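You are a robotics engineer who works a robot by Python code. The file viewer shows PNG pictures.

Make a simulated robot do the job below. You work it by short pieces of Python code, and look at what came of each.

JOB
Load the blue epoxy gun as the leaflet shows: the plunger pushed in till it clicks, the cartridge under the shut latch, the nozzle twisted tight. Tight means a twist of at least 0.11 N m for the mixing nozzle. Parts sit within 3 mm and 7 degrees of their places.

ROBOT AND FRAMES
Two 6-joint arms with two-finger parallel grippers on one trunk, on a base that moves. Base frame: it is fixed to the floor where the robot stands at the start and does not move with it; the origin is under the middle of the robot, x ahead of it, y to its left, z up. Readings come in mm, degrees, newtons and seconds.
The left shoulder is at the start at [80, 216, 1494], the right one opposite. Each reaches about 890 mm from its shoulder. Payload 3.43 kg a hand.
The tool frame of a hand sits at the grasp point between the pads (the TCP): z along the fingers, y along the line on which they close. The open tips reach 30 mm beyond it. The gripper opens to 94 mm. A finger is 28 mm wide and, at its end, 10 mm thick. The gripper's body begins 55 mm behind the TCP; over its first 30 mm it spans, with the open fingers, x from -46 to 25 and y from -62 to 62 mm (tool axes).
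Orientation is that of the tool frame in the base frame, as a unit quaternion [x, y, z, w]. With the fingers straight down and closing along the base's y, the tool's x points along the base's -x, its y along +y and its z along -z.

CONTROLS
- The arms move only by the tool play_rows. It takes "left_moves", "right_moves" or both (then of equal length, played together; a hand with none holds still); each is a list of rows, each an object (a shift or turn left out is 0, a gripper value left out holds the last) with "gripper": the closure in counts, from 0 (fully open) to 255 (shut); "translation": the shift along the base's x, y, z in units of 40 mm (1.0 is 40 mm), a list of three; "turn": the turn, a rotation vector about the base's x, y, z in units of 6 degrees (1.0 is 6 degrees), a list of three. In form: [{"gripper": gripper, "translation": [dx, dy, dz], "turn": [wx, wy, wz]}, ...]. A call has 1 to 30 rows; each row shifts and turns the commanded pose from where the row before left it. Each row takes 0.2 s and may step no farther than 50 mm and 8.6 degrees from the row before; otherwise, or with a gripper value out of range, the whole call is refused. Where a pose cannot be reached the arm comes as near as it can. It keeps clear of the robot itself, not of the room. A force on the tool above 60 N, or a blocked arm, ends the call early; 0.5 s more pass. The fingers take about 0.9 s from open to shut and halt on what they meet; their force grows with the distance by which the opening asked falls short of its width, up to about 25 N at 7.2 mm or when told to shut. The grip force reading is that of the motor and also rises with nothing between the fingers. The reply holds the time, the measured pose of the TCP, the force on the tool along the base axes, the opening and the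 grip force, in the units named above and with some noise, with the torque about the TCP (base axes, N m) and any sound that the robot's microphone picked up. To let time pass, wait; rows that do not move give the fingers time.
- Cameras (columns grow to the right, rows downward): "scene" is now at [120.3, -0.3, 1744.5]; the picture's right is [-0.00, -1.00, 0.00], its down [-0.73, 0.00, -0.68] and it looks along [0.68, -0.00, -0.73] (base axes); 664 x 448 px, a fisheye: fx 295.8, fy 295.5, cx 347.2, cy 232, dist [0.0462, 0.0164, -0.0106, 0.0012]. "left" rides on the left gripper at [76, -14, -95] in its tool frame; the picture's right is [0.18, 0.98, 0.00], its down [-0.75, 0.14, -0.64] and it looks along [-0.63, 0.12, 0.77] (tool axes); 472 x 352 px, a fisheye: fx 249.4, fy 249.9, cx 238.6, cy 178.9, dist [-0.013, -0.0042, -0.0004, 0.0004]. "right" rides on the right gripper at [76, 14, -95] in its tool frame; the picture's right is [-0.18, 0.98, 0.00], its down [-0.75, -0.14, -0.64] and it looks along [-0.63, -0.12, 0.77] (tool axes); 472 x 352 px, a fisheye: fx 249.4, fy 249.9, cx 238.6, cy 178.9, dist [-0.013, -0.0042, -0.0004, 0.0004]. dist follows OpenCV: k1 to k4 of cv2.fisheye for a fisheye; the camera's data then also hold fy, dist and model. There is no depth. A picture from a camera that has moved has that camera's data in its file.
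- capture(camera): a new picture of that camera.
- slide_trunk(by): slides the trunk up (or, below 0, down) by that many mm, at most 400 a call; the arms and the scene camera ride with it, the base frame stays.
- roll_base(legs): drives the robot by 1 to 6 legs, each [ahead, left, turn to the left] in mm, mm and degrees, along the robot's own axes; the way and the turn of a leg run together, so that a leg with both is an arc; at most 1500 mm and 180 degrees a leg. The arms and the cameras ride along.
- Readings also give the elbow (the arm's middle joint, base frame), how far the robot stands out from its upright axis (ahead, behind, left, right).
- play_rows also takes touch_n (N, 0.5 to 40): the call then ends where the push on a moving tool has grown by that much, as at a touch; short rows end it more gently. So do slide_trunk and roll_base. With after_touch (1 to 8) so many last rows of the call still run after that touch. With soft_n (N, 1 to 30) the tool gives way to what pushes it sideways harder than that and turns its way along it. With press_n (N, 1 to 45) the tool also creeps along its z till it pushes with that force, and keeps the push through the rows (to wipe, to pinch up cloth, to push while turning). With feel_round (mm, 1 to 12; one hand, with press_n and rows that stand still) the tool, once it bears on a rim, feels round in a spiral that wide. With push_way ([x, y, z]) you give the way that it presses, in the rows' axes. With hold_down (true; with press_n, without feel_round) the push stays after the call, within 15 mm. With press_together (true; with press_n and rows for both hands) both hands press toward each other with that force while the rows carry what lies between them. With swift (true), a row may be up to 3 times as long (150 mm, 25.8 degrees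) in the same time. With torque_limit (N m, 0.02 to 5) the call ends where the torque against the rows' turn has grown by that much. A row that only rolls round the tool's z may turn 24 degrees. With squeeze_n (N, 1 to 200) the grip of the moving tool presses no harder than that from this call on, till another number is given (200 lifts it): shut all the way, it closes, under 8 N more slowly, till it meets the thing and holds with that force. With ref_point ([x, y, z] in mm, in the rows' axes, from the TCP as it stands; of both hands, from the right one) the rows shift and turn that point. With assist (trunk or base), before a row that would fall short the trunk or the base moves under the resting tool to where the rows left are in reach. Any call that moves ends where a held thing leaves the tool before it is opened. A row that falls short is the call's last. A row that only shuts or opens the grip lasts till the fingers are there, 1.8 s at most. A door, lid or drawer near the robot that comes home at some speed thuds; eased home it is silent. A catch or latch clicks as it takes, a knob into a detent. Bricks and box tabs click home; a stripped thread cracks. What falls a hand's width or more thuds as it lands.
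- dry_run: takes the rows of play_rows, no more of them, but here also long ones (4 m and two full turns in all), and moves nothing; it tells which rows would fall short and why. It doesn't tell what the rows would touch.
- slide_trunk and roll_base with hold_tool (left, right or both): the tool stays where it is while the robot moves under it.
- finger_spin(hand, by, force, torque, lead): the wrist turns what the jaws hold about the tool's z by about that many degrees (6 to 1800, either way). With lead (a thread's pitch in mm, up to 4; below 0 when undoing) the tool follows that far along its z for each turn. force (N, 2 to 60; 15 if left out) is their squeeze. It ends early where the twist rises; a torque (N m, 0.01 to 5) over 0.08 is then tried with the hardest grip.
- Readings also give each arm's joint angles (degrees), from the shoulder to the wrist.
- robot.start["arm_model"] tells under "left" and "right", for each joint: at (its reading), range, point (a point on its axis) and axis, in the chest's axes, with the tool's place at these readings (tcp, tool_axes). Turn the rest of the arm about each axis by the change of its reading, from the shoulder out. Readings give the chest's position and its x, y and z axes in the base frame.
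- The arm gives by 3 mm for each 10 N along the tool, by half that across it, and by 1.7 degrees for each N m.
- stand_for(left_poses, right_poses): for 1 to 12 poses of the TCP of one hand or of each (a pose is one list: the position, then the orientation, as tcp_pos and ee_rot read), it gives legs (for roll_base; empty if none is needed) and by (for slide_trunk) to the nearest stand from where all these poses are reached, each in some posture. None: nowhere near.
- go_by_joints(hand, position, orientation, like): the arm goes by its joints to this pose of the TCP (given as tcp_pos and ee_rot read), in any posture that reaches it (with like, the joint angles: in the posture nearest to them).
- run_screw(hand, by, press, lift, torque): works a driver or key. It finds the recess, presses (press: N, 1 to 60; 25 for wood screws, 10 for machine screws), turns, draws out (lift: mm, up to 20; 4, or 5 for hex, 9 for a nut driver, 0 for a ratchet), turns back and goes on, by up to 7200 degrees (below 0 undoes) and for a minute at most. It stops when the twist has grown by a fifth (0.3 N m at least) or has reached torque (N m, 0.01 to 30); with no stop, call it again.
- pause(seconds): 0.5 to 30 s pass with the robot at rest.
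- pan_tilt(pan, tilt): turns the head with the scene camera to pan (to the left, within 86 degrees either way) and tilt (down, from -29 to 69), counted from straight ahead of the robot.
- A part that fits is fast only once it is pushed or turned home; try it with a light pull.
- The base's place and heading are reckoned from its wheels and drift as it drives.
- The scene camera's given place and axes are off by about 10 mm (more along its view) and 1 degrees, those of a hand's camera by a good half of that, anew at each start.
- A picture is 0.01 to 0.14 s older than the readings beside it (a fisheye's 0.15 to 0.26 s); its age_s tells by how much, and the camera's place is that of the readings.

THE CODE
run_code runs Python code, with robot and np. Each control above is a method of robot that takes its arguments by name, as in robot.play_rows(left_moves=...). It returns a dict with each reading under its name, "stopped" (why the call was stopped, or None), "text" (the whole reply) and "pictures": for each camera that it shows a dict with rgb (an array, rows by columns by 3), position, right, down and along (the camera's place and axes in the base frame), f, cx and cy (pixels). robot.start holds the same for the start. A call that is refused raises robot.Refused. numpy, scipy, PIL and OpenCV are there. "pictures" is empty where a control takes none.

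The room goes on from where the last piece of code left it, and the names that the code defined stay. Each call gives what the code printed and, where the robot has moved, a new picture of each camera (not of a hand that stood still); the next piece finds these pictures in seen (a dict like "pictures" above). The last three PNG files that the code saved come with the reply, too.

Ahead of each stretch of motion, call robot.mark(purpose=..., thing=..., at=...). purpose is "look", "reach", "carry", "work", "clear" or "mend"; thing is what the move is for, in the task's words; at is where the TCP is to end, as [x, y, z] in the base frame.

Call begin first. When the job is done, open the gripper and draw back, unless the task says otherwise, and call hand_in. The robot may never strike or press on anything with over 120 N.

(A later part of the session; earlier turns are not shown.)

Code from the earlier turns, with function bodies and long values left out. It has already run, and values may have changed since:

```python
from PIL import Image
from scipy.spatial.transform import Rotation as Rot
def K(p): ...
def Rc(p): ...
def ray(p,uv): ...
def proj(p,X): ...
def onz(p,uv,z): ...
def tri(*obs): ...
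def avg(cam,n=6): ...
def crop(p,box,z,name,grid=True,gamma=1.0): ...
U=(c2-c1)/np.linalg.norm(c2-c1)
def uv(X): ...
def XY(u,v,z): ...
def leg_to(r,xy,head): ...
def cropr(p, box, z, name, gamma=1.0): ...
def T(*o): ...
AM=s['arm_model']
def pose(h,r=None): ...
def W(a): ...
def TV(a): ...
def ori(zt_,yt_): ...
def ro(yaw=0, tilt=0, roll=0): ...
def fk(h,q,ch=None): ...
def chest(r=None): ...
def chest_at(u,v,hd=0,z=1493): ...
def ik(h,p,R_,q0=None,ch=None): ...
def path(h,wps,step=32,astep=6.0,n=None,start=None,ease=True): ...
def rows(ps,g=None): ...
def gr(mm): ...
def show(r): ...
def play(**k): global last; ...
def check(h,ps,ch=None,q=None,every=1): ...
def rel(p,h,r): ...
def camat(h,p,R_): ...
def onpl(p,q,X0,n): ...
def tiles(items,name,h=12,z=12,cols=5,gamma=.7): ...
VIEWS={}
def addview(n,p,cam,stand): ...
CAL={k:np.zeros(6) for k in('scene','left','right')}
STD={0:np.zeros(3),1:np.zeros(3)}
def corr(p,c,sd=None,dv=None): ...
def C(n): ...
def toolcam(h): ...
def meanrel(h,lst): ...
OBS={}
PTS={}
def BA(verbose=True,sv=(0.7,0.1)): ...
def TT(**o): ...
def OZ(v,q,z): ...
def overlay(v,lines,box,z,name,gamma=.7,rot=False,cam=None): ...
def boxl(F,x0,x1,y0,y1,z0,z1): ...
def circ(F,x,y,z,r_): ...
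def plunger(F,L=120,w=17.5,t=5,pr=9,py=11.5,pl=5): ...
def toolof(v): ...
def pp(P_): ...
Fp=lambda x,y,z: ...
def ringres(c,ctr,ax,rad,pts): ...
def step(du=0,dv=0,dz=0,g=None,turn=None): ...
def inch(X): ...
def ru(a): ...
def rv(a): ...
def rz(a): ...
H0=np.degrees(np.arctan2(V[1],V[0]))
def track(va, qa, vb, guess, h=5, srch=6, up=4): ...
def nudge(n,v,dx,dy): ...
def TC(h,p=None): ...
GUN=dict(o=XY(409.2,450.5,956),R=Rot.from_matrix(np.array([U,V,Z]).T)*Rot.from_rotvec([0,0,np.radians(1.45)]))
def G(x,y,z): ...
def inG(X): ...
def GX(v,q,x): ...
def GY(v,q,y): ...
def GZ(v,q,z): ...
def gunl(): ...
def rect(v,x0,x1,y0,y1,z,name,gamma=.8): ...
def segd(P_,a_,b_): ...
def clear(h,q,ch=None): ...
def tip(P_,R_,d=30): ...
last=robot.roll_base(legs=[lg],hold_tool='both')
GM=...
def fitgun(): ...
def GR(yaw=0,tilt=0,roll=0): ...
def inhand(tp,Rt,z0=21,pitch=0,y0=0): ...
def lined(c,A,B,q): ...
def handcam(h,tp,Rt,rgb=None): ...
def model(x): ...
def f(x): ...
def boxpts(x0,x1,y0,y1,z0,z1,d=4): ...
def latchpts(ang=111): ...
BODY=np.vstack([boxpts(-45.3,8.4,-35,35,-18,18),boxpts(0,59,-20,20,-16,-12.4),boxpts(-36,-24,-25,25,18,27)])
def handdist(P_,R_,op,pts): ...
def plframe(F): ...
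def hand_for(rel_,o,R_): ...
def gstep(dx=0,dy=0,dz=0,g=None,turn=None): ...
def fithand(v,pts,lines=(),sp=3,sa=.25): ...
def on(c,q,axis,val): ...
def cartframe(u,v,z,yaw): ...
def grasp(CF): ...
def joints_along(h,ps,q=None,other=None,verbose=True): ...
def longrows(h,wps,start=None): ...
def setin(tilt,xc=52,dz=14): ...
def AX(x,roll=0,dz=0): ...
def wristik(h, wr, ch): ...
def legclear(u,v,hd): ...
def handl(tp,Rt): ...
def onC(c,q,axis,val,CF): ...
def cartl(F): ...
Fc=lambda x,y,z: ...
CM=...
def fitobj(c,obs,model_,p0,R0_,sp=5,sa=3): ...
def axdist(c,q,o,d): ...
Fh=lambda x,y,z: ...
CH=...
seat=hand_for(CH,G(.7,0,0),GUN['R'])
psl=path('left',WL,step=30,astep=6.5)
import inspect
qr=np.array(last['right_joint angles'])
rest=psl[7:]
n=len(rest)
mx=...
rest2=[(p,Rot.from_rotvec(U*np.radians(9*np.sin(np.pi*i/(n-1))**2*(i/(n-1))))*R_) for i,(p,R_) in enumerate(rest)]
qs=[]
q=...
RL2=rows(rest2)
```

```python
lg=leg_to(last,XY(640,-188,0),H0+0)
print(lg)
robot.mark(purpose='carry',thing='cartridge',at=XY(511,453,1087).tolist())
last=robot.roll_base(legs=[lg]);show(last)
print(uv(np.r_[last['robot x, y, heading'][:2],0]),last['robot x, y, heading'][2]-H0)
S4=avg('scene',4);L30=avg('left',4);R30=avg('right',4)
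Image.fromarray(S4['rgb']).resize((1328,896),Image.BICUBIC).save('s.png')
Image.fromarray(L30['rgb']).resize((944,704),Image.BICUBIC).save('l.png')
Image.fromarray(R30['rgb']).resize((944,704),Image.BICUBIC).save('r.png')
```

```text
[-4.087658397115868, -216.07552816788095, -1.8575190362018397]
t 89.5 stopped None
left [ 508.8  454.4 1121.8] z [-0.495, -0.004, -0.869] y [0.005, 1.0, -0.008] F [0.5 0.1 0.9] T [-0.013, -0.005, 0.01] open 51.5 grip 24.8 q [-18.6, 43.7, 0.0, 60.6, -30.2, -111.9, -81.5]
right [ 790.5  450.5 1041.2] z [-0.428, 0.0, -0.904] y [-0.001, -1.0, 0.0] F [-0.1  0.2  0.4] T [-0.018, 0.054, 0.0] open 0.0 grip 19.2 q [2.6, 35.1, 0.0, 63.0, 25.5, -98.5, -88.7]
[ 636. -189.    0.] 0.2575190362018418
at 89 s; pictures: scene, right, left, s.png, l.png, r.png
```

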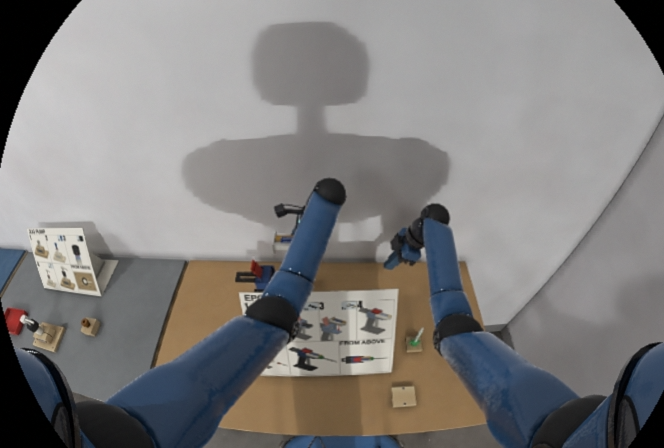

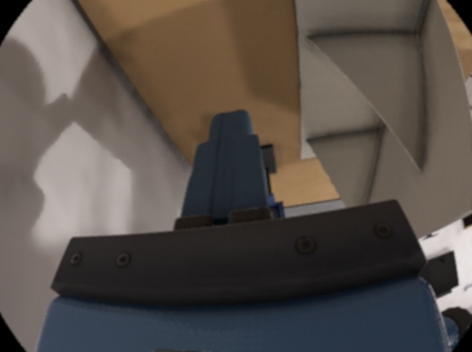

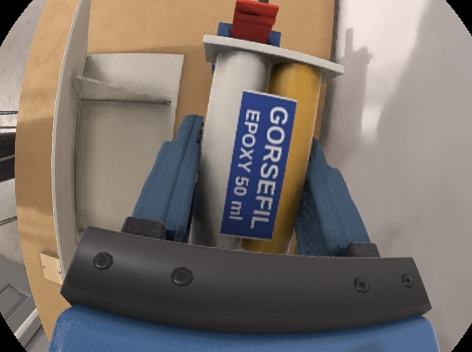

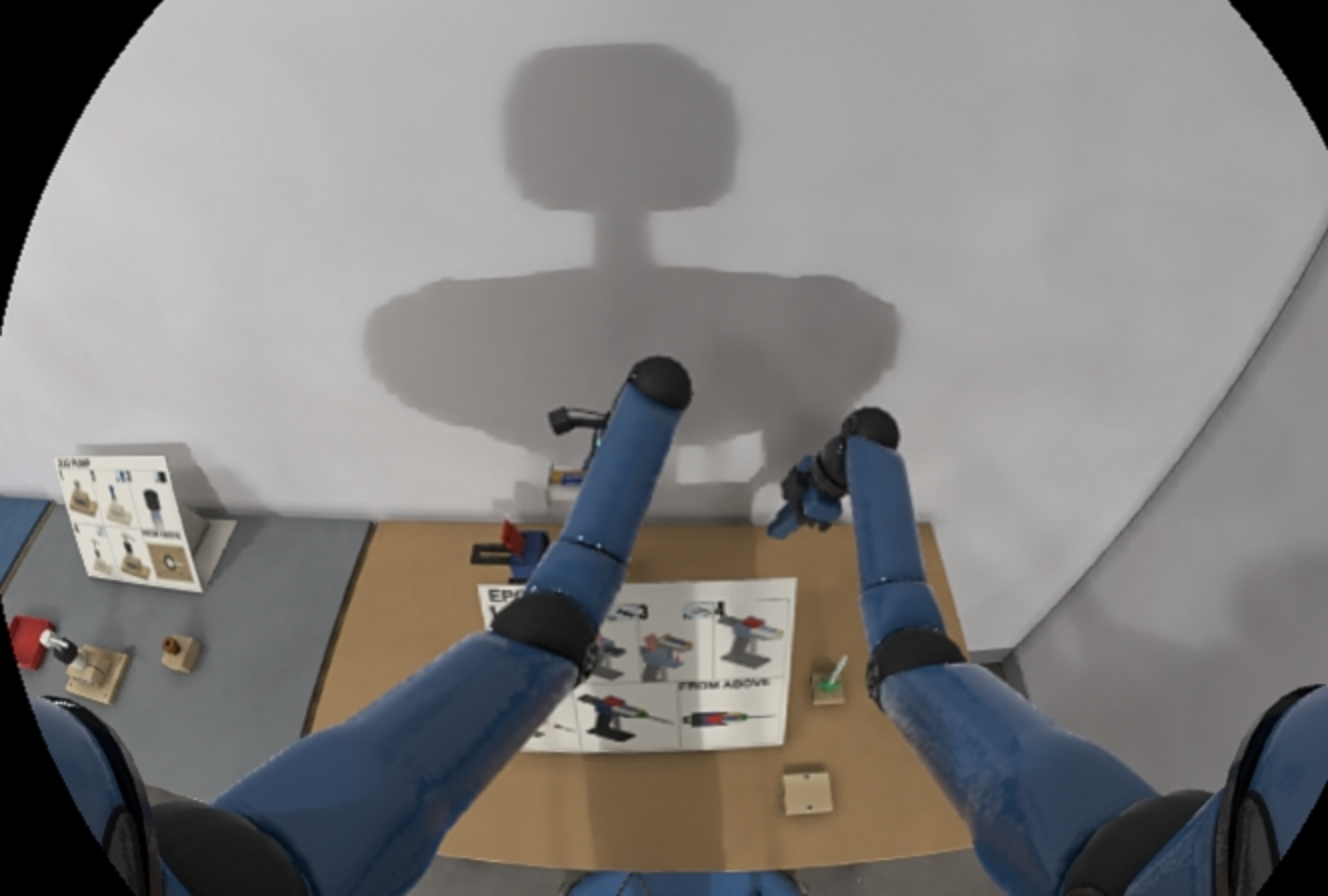

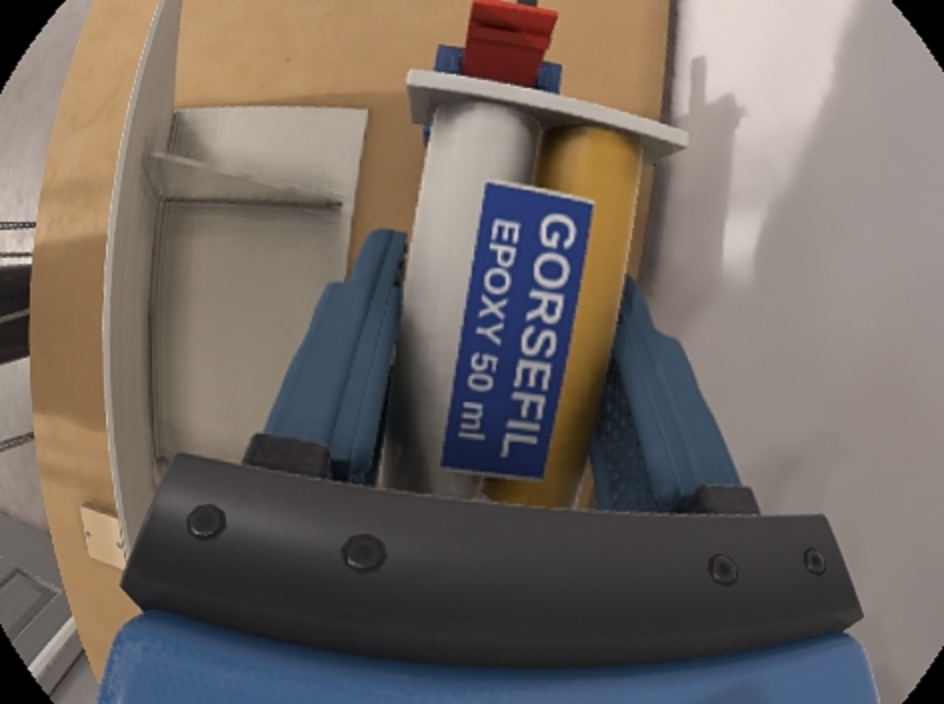

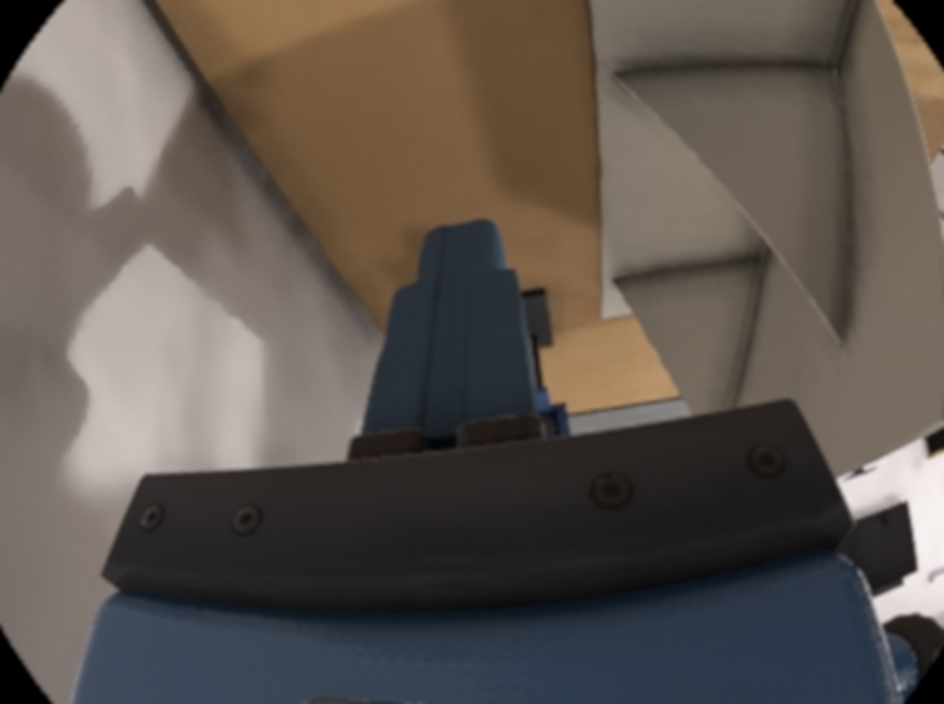

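```python
print({k:(v['cam'],v['stand']) for k,v in VIEWS.items()})
print({n:(uv(PTS[n]).tolist(),list(OBS[n])) for n in PTS})
print(GM, STD, CAL)
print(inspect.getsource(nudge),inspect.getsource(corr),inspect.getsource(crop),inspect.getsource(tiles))
```

```text
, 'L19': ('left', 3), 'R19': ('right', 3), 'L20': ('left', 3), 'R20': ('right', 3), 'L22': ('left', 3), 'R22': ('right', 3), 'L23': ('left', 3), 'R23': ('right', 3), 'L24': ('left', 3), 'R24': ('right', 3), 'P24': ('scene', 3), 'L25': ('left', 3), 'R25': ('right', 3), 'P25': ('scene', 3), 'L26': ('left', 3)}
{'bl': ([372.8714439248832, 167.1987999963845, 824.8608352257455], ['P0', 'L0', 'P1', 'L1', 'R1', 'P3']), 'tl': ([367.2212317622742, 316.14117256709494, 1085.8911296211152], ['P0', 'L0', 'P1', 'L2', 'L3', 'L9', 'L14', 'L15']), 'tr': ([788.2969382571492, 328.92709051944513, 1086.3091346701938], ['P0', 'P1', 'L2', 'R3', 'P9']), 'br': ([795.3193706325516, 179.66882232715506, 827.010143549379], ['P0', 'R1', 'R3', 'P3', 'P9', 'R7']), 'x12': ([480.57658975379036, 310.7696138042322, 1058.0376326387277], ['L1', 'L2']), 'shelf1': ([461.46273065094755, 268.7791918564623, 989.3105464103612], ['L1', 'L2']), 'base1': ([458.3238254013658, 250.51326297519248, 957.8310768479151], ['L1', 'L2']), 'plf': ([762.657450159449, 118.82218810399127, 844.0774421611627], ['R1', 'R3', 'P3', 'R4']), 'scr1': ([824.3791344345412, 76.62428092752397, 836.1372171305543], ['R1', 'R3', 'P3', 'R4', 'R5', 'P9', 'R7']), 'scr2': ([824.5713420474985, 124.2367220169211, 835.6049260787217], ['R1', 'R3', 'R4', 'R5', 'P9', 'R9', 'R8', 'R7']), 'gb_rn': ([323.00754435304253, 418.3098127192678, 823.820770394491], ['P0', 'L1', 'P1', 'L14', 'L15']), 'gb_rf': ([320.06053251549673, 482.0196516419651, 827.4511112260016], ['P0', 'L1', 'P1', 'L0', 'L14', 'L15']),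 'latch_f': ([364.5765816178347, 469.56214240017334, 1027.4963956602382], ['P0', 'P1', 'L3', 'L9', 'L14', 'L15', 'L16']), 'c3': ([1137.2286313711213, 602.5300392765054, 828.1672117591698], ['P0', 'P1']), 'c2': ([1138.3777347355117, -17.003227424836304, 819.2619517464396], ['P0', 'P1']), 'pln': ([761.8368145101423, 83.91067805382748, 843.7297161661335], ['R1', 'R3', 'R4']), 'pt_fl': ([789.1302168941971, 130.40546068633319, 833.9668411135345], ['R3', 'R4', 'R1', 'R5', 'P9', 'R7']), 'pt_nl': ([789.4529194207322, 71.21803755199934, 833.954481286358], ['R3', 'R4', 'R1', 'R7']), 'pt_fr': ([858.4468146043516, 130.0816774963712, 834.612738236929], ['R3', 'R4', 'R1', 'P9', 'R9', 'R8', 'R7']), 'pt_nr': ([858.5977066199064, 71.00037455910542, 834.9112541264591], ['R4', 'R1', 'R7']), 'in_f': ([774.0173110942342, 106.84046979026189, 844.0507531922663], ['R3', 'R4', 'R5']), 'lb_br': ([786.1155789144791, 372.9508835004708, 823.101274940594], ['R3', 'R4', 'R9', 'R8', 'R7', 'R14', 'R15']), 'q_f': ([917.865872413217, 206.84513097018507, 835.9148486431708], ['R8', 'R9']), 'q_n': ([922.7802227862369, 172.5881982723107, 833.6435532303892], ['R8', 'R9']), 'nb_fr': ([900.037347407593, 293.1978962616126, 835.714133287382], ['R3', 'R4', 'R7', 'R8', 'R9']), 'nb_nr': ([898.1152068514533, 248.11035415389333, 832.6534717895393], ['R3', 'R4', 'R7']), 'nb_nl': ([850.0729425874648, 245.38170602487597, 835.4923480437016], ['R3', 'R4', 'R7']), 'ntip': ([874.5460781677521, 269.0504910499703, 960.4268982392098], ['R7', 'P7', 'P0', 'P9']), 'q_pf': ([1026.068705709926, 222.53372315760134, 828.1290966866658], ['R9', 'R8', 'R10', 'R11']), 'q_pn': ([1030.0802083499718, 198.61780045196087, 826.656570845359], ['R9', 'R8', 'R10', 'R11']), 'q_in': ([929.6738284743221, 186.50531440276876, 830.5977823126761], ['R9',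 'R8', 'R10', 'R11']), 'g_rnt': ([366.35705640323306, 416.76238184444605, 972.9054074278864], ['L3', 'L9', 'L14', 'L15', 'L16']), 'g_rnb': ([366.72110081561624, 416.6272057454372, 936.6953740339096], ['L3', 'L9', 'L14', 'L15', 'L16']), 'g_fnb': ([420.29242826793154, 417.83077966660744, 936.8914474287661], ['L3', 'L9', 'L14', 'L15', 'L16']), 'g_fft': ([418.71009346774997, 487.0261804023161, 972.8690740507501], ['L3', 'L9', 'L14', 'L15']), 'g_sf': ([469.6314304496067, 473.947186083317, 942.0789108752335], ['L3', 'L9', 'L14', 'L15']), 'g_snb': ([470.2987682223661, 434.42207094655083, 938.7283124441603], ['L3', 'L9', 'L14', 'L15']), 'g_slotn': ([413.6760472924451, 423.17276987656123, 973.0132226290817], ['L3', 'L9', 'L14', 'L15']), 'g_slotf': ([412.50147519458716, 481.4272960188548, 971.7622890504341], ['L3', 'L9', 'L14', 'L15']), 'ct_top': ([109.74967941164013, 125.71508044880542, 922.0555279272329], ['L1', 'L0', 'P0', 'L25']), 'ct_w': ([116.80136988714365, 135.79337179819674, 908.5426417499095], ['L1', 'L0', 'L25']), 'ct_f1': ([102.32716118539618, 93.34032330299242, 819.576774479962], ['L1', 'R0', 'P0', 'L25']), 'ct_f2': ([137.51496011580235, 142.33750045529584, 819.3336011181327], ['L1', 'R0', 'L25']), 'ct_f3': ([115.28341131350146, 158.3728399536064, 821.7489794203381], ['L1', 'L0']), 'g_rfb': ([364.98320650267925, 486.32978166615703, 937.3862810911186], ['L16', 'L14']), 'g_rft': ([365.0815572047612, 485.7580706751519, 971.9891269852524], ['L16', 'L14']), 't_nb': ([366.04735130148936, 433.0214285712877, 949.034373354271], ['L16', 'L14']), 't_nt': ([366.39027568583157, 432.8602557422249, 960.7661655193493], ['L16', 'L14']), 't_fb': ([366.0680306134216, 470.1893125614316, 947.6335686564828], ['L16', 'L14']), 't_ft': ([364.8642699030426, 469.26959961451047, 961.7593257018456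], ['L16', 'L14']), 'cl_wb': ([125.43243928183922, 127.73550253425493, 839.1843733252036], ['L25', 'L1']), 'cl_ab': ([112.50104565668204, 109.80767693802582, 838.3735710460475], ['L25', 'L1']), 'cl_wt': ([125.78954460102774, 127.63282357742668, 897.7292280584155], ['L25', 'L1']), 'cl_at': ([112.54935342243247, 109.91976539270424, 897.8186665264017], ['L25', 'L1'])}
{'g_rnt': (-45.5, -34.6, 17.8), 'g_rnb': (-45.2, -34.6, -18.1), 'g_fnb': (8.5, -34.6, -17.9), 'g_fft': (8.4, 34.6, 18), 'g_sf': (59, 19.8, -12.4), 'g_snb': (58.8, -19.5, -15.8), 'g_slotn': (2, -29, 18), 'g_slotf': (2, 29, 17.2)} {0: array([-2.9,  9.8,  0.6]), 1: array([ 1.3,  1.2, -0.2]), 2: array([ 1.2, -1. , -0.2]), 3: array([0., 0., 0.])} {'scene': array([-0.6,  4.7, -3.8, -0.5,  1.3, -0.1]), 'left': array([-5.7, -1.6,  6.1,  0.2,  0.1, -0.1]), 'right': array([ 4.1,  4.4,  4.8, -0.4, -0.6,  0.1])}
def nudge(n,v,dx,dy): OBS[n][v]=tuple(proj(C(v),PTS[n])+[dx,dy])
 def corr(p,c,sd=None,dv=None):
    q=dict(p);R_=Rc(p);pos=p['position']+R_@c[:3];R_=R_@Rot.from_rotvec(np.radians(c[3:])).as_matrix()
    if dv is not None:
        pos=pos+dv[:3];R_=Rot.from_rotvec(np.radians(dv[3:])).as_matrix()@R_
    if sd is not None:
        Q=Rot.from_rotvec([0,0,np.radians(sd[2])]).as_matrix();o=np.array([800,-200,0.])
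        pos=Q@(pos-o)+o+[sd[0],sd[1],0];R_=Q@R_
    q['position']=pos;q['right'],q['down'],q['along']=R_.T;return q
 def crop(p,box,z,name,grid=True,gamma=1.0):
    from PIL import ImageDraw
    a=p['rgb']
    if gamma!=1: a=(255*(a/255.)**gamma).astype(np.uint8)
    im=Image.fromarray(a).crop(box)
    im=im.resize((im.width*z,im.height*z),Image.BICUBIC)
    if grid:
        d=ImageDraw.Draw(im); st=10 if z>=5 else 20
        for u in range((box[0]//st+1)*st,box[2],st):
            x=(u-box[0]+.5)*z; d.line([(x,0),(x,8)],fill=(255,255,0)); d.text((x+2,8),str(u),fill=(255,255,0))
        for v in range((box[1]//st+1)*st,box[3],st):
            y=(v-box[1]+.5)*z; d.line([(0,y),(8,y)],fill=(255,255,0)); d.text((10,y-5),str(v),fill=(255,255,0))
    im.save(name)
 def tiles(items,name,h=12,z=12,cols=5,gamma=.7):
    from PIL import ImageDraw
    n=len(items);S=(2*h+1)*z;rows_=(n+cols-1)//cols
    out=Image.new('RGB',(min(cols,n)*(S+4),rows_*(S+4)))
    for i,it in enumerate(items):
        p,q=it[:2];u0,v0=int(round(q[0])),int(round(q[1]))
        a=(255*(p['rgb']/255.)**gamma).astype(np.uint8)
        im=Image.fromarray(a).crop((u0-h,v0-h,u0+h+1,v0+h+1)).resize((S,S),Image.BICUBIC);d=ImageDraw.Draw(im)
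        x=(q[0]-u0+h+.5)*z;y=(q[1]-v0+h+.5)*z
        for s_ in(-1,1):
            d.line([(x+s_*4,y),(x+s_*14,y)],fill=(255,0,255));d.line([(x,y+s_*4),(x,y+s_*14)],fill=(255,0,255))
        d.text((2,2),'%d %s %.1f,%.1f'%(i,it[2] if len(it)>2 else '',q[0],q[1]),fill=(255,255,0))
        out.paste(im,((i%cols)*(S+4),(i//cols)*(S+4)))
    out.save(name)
at 89 s; pictures: none, as the robot has not moved
```

```python
STD[4]=np.zeros(3)
addview('P30',S4,'scene',4);addview('L30',L30,'left',4);addview('R30',R30,'right',4)
it=[]
for v,ns in [('P30',['tl','tr','br','scr1','scr2','pt_fl','pt_nl','pt_fr','pt_nr','ntip','latch_f','g_rnt','nb_nr','nb_nl']),('L30',['tl','latch_f','g_rnt','g_rft','pt_fl','scr2'])]:
    for n_ in ns: it.append((VIEWS[v]['p'],proj(C(v),PTS[n_]),v+n_))
tiles(it,'t.png',h=10,z=14,cols=5)
overlay('L30',gunl(),(190,0,310,80),10,'o.png')
```

```text
at 89 s; pictures: t.png, o.png
```

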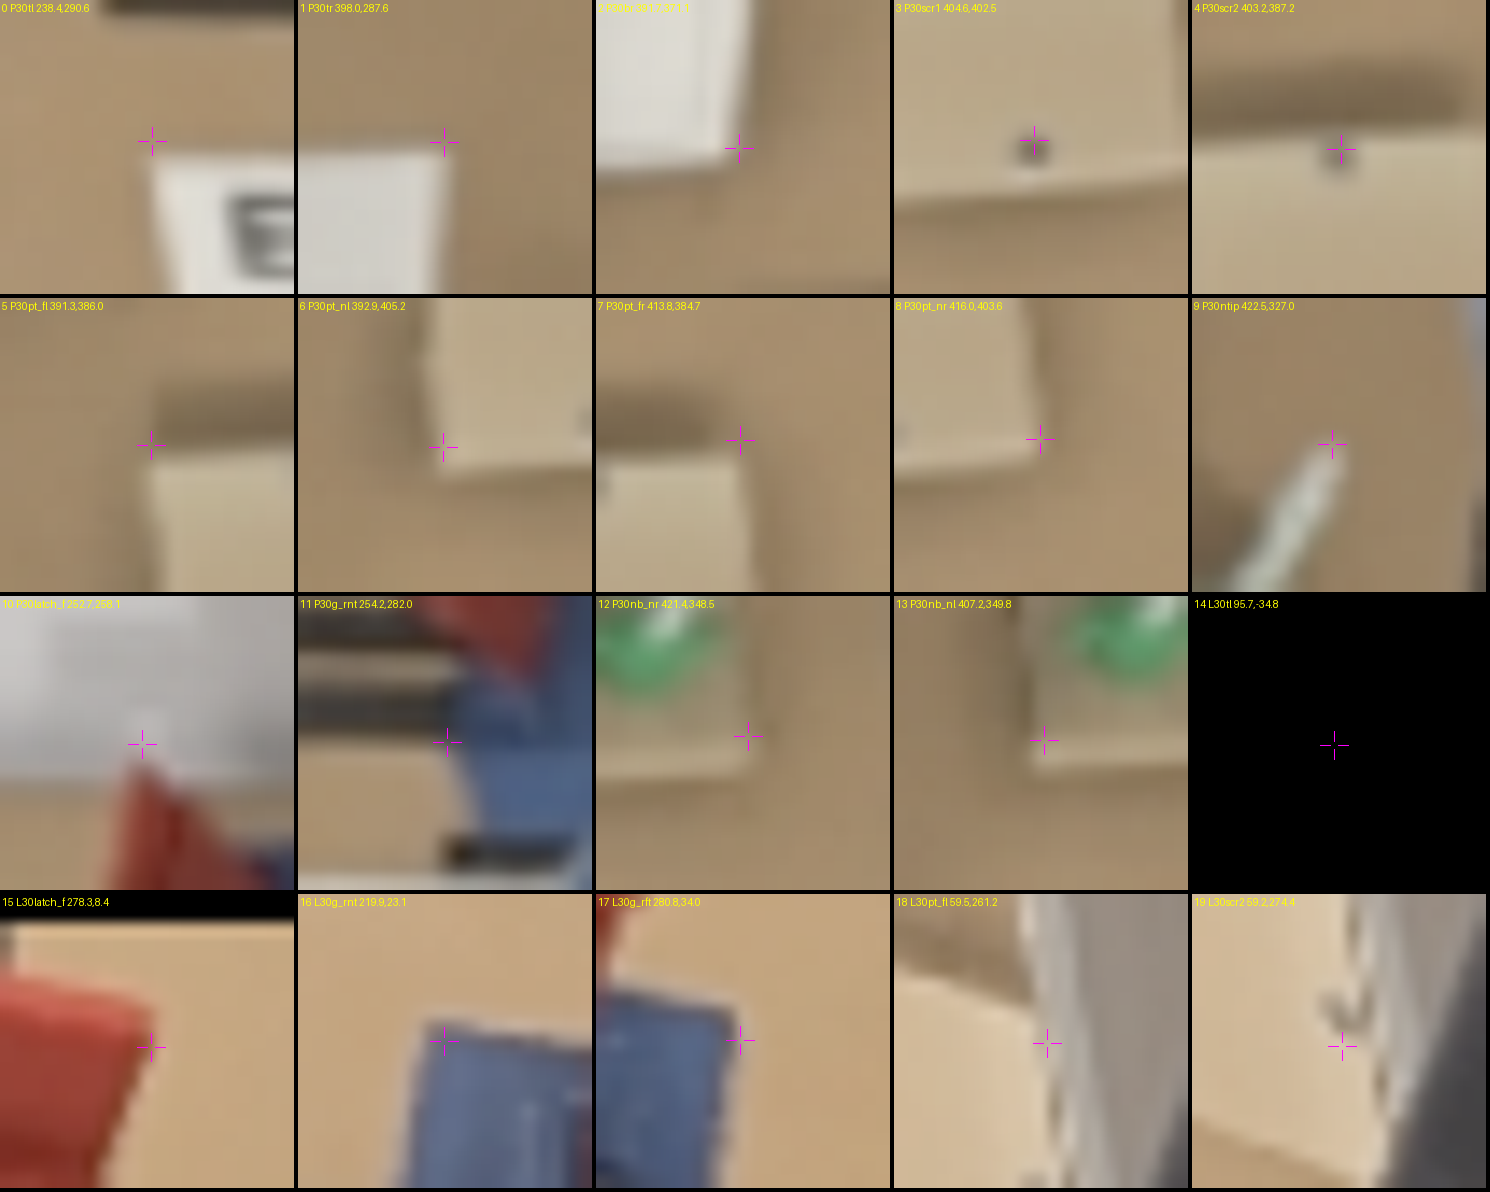

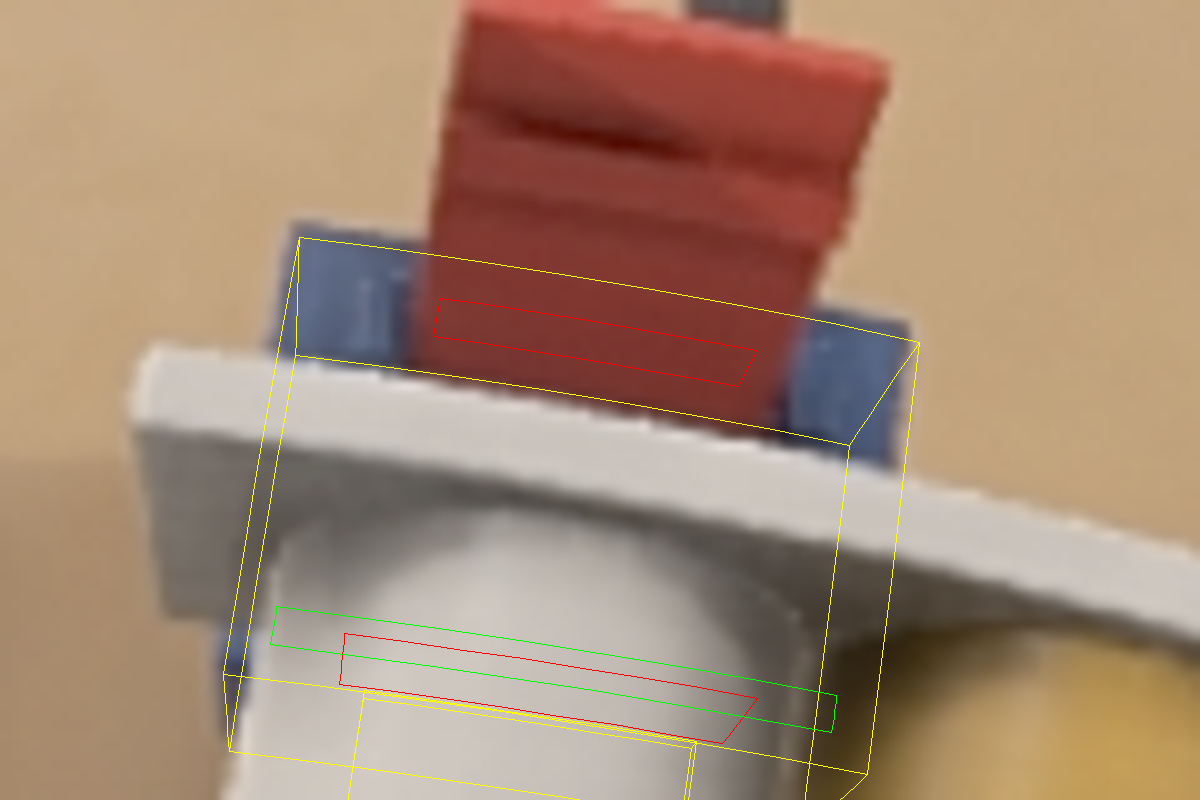

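```python
for n_,d in {'tl':(-.1,1.1),'tr':(.4,.5),'br':(-.4,1.3),'scr1':(-.1,.8),'scr2':(-.3,.6),'pt_fl':(-.3,1.0),'pt_nl':(0,1.7),'pt_fr':(-.1,1.0),'pt_nr':(0,1.3),'ntip':(.1,.6),'nb_nl':(-.7,1.6)}.items(): nudge(n_,'P30',*d)
for n_,d in {'g_rnt':(-1,-1.5),'g_rft':(-.3,-2.1),'scr2':(-.2,-2.2),'latch_f':(.2,-2.2)}.items(): nudge(n_,'L30',*d)
REF=4
sg=BA(verbose=False);print(STD,CAL);fitgun()
seat=hand_for(CH,G(.7,0,0),GUN['R']);Rs=seat[1]
ch=chest_at(636,-189,.26,1460)
q=None
for dx,dz in[(40,135),(34,48),(0,36),(0,0)]:
    P_=seat[0]+GUN['R'].apply([dx,0,dz]);q,e=ik('left',P_,Rs,q,ch);print(dx,dz,uv(P_),q,round(e,1),clear('left',q,ch),handdist(P_,Rs,51.5,latchpts(111)),handdist(P_,Rs,51.5,BODY))
```

```text
{0: array([-4.7, 10.5,  0.5]), 1: array([-0.7,  1.9, -0.3]), 2: array([-0.8, -0.3, -0.2]), 3: array([-1.8,  0.7, -0. ]), 4: array([0., 0., 0.])} {'scene': array([-2.3,  5.6, -3.8, -0.4,  1.4, -0. ]), 'left': array([-5.7, -1.8,  5.9,  0.1,  0.1, -0.2]), 'right': array([ 4. ,  4.3,  4.6, -0.5, -0.6,  0.2])}
gun [409.9 451.2 955.2] 1.37 0.3113177660661677
40 135 [ 508.5  453.5 1086.8] [ -18.7   44.7    0.    58.5  -29.6 -111.7  -79.7] 0.0 (141, 72) {'f': np.float64(124.4), 'b': np.float64(191.1), 'c': np.float64(196.4)} {'f': np.float64(113.3), 'b': np.float64(197.9), 'c': np.float64(217.9)}
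34 48 [502.5 453.4 999.8] [-18.1  44.7   0.   42.9 -27.7 -97.7 -72.5] 0.0 (98, 69) {'f': np.float64(92.5), 'b': np.float64(146.0), 'c': np.float64(123.1)} {'f': np.float64(36.3), 'b': np.float64(120.9), 'c': np.float64(139.2)}
0 36 [468.6 452.5 987.8] [-15.   42.2   0.   45.4 -28.2 -96.3 -75.3] 0.0 (86, 69) {'f': np.float64(59.0), 'b': np.float64(109.9), 'c': np.float64(91.4)} {'f': np.float64(12.8), 'b': np.float64(92.8), 'c': np.float64(112.0)}
0 0 [468.6 452.5 951.8] [-15.   45.1   0.   33.2 -28.  -88.1 -70.9] 0.0 (72, 70) {'f': np.float64(72.5), 'b': np.float64(97.0), 'c': np.float64(66.3)} {'f': np.float64(4.6), 'b': np.float64(62.4), 'c': np.float64(80.7)}
at 89 s; pictures: none, as the robot has not moved
```

```python
P_=seat[0]+GUN['R'].apply([32,0,46])
robot.mark(purpose='carry',thing='cartridge',at=P_.tolist())
last=robot.slide_trunk(by=-33);show(last);print(last['chest position'])
play(left_moves=rows(path('left',[(P_,Rs)],step=24)))
print(last['chest position'])
L31=avg('left',6);addview('L31',L31,'left',4)
overlay('L31',gunl(),(170,0,370,100),8,'o.png')
crop(L31,(170,0,370,100),8,'c.png',gamma=.7)
```

```text
t 90.5 stopped None
left [ 507.7  451.7 1088.9] z [-0.493, -0.005, -0.87] y [0.004, 1.0, -0.008] F [-0.2 -0.4 -0.8] T [0.0, -0.022, 0.02] open 51.5 grip 23.9 q [-18.6, 43.7, 0.0, 60.6, -30.1, -111.9, -81.5]
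right [ 788.5  451.5 1008.3] z [-0.425, 0.002, -0.905] y [-0.0, -1.0, -0.002] F [-0.   0.1 -0.7] T [0.009, 0.04, -0.04] open 0.0 grip 19.4 q [2.7, 35.1, 0.0, 63.0, 25.5, -98.4, -88.7]
[481.3, -496.5, 1460.8]
t 92.0 stopped None
left [499.9 455.1 998.2] z [-0.495, -0.021, -0.869] y [-0.017, 1.0, -0.014] F [-0.6 -0.3  0.8] T [0.031, -0.004, 0.0] open 51.5 grip 24.4 q [-17.9, 44.4, 0.0, 43.0, -28.0, -97.5, -72.8]
right [ 788.7  450.8 1007.5] z [-0.425, -0.001, -0.905] y [0.002, -1.0, 0.0] F [-0.2  0.4  0.4] T [0.018, -0.009, 0.02] open 0.0 grip 19.5 q [2.7, 35.1, 0.0, 63.0, 25.4, -98.4, -88.7]
  >> left joints allow a turn about the tool's z of: [100.0, -240.0]
[482.0, -497.6, 1460.2]
at 92 s; pictures: scene, right, left, o.png, c.png
```

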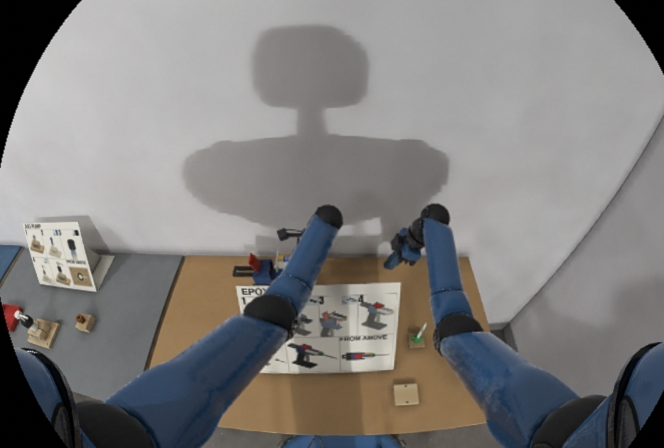

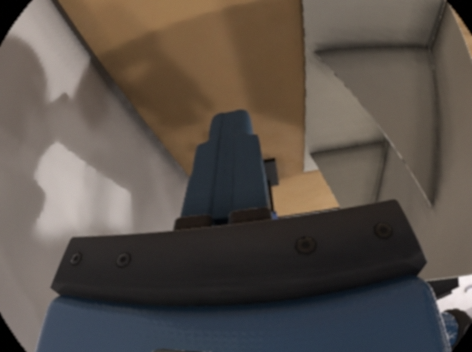

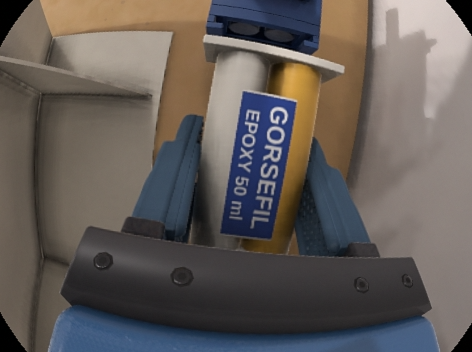

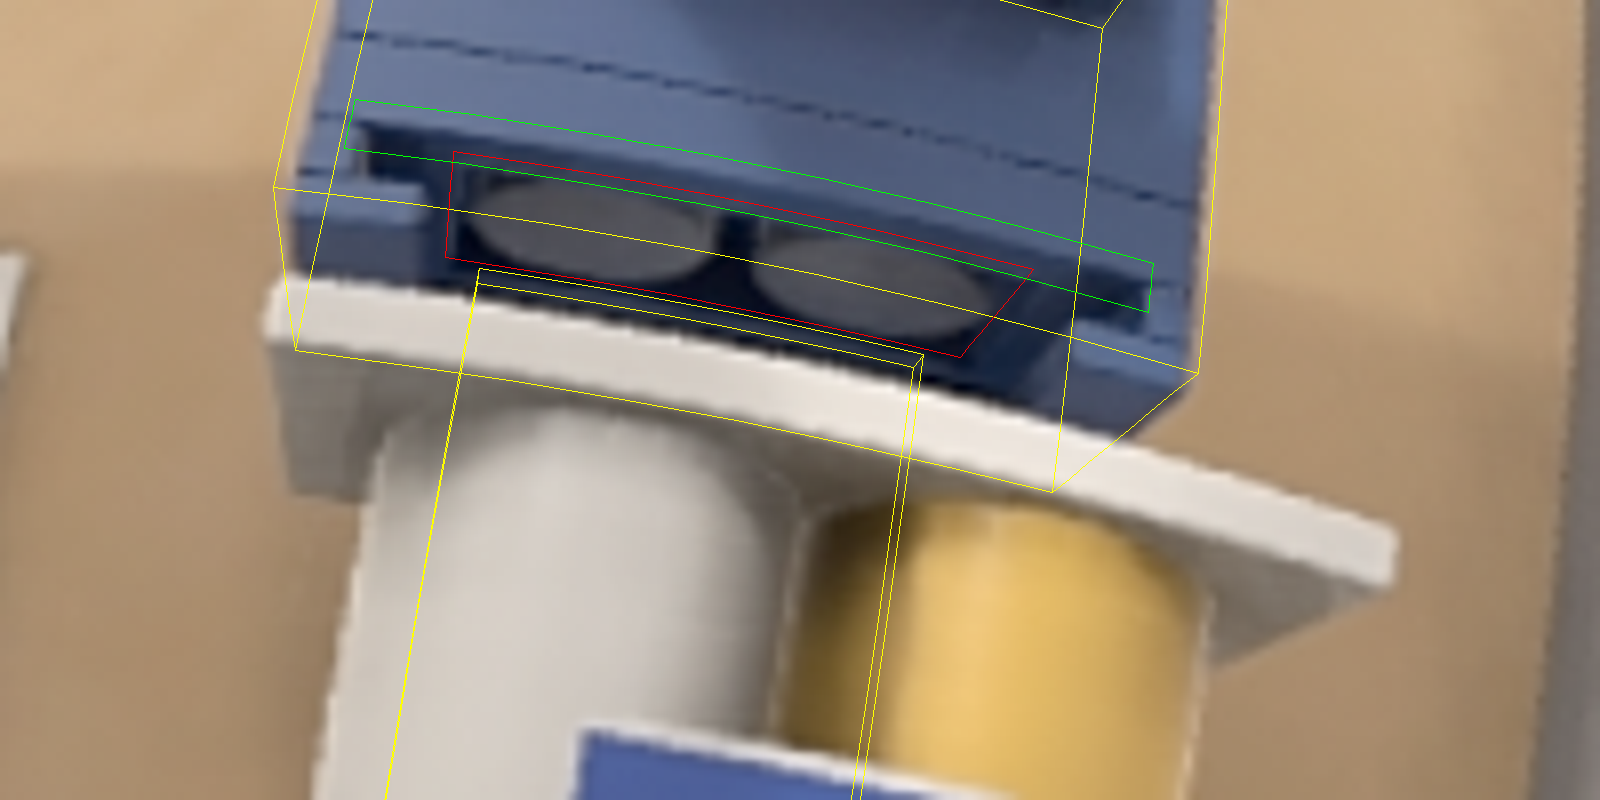

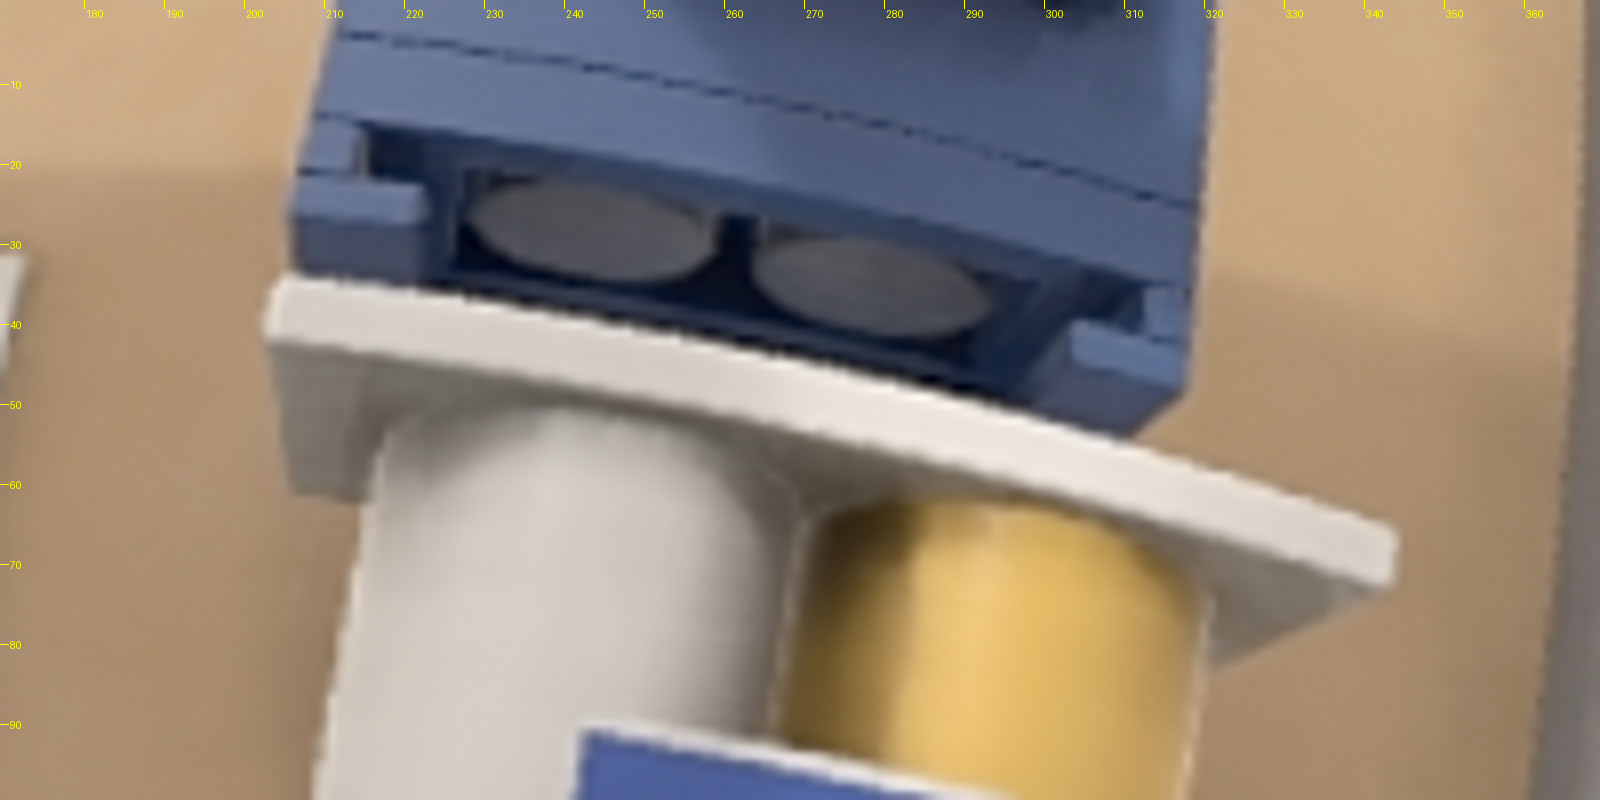

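```python
L31=avg('left',12);addview('L31',L31,'left',4)
crop(L31,(198,4,238,48),22,'a.png',gamma=.6)
crop(L31,(290,22,330,66),22,'b.png',gamma=.6)
Image.fromarray(np.hstack([np.array(Image.open('a.png')),np.array(Image.open('b.png'))])).save('c.png')
import os;os.remove('a.png');os.remove('b.png')
print(CM, CH[0], CH[1].as_rotvec(degrees=True))
```

```text
{'wb': (20.7, -11.1, 12.2), 'ab': (20.7, 11.1, 12.2), 'wt': (79.7, -11.1, 12.2), 'at': (79.7, 11.1, 12.2), 'fw0': (0, -30, 14), 'fa0': (0, 30, 14), 'fw3': (3, -30, 14), 'fa3': (3, 30, 14), 'bw3': (3, -30, -14), 'out': (103.8, 0, 0)} [52.1 -0.2 25.5] [  0.6 150.6  -0.9]
at 92 s; pictures: c.png
```

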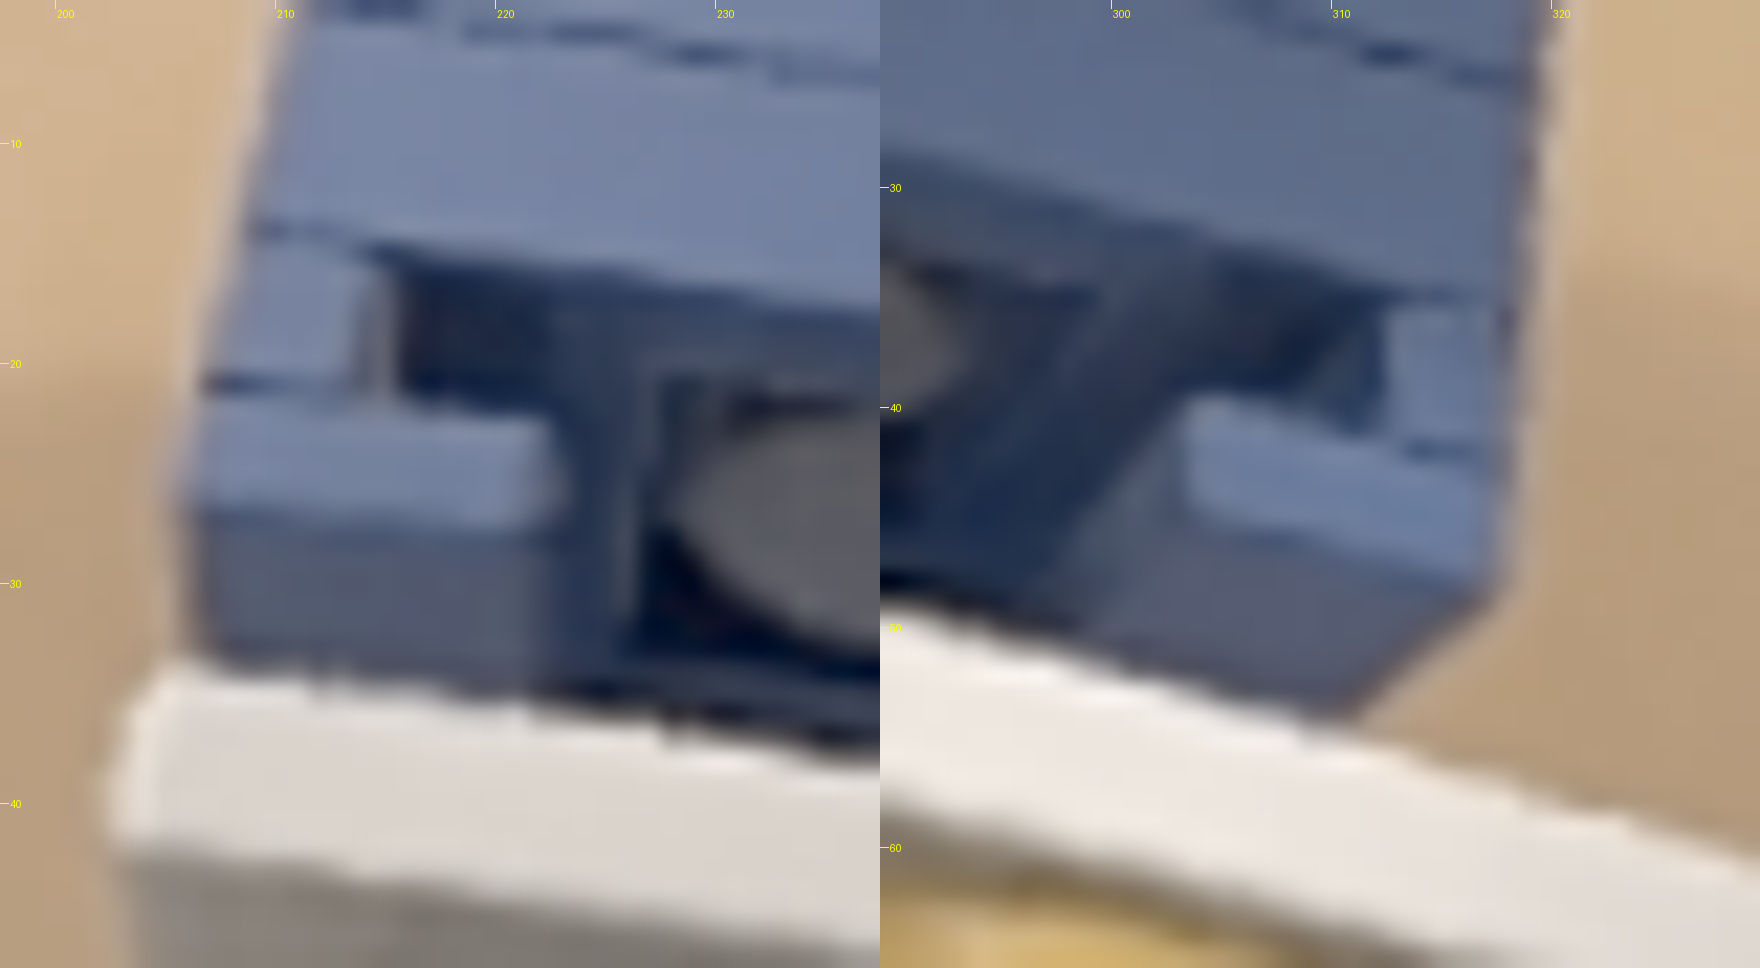

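```python
F31={'o0n':(208.6,13.9),'s0n':(214.1,14.6),'o4n':(206.6,20.9),'s4n':(213.5,21.5),'l4n':(222.4,22.6),'l8n':(222.3,27.7),'o8n':(205.7,26.6),
'o0f':(318.8,35.3),'s0f':(312.5,34.8),'o4f':(318.4,42.3),'s4f':(312.6,41.5),'l4f':(303.4,39.3),'l8f':(303.5,44.8),'o8f':(317.7,48.3)}
c=C('L31')
for zz in(18,15):
    print(zz,{k:np.round(inG(onz(c,q,G(0,0,zz)[2])),1).tolist()[:2] for k,q in F31.items()})
tp,Rt=toolof('L31');print('tcp',inG(tp),'cam',inG(c['position']))
o=tp+Rt.apply(CH[0]);Rc_=Rt*CH[1];print('cart',inG(o),(GUN['R'].inv()*Rc_).as_rotvec(degrees=True))
Fc=lambda x,y,z:o+Rc_.apply([x,y,z])
for k in CM: print(k,proj(handcam('left',tp,Rt),Fc(*CM[k])))
print(last['left_tcp_pos'],tp)
for i in range(5):
    r=robot.capture(camera='left');print(inG(np.array(r['left_tcp_pos'])) if 'left_tcp_pos' in r else None,inG(r['pictures']['left']['position']))
```

```text
18 {'o0n': [1.8, -33.3], 's0n': [1.9, -30.0], 'o4n': [6.8, -33.5], 's4n': [6.7, -29.5], 'l4n': [6.7, -24.3], 'l8n': [10.1, -23.7], 'o8n': [10.8, -33.3], 'o0f': [0.9, 34.0], 's0f': [1.9, 29.9], 'o4f': [5.9, 34.2], 's4f': [6.6, 30.4], 'l4f': [6.8, 24.5], 'l8f': [10.5, 24.9], 'o8f': [10.2, 34.1]}
15 {'o0n': [0.3, -33.7], 's0n': [0.3, -30.4], 'o4n': [5.4, -33.9], 's4n': [5.3, -29.8], 'l4n': [5.2, -24.5], 'l8n': [8.8, -23.9], 'o8n': [9.4, -33.7], 'o0f': [-0.6, 35.1], 's0f': [0.4, 30.9], 'o4f': [4.5, 35.3], 's4f': [5.1, 31.4], 'l4f': [5.4, 25.3], 'l8f': [9.2, 25.8], 'o8f': [8.8, 35.2]}
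tcp [91.2  2.  42.3] cam [ 72.1 -15.2 156.1]
cart [33.3  2.3 45.9] [-0.2  0.2 -0.3]
wb [242.6  90.8]
ab [296.2 101.6]
wt [220.1 232.8]
at [270.6 238.5]
fw0 [204.4  34.7]
fa0 [344.1  66.3]
fw3 [202.9  41.3]
fa3 [343.5  72.6]
bw3 [206.2  60.4]
out [235.2 268.7]
[998.7, -91.3, 998.2] [999.5 -92.2 997.5]
None [ 72.   -9.9 162.7]
None [ 72.   -9.9 162.7]
None [ 72.   -9.9 162.7]
None [ 72.   -9.9 162.7]
None [ 72.   -9.9 162.7]
at 92 s; pictures: none, as the robot has not moved
```

```python
def slotpts(F,wo=34.7,ws=30.8,wl=25.2,x4=4.8,x8=8.6):
    M={'o0':(0,wo),'s0':(0,ws),'o4':(x4,wo),'s4':(x4,ws),'l4':(x4,wl),'l8':(x8,wl),'o8':(x8,wo)}
    return [((M[k[:2]][0],M[k[:2]][1]*(-1 if k[2]=='n' else 1),18),q) for k,q in F.items()]
for wo,ws,wl in[(34.7,30.8,25.2),(34.2,30.4,24.9)]:
    tp,Rt=fithand('L31',slotpts(F31,wo,ws,wl),sp=5,sa=.4)
    o=tp+Rt.apply(CH[0]);Rc_=Rt*CH[1];print('cart',inG(o),np.round((GUN['R'].inv()*Rc_).as_rotvec(degrees=True),2).tolist())
# refit flange in hand from this sharper picture
obs={'wb':(242,90.8),'ab':(296.7,101),'wt':(219.8,232.7),'at':(271.3,238),'fw0':(204.3,34.8),'fw3':(202.5,40.5),'fa0':(344.7,66.5),'fa3':(343.7,73.3),'bw3':(205.7,61.3)}
tiles([(L31,obs[k],k) for k in obs]+[(L31,(321,83),'ba')],'t.png',h=7,z=22,cols=5)
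```

```text
offset [0.15, -1.1, 3.97, -0.05, -0.0, -0.24] res [-0.3  0.3  0.6  0.3  0.3 -0.2 -0.2 -0.1  0.2 -0.  -0.8  0.2 -0.  -0.6
 -0.1  1.1  0.5 -0.1 -0.3  0.6 -0.2 -0.3  0.6 -0.4 -0.1 -0.6 -0.1 -0.2] tcp [91.4  0.9 46.3]
cart [33.5  1.5 49.9] [-0.21, 0.2, -0.52]
offset [-0.75, -0.88, 2.09, -0.05, -0.01, -0.24] res [-0.2  0.2  0.6  0.2  0.3 -0.2 -0.2 -0.1  0.1 -0.  -0.9  0.3  0.  -0.5
 -0.2  1.   0.5 -0.2 -0.3  0.6 -0.2 -0.3  0.6 -0.4 -0.  -0.5 -0.1 -0.1] tcp [90.5  1.1 44.4]
cart [32.6  1.7 48. ] [-0.22, 0.2, -0.51]
at 92 s; pictures: t.png
```

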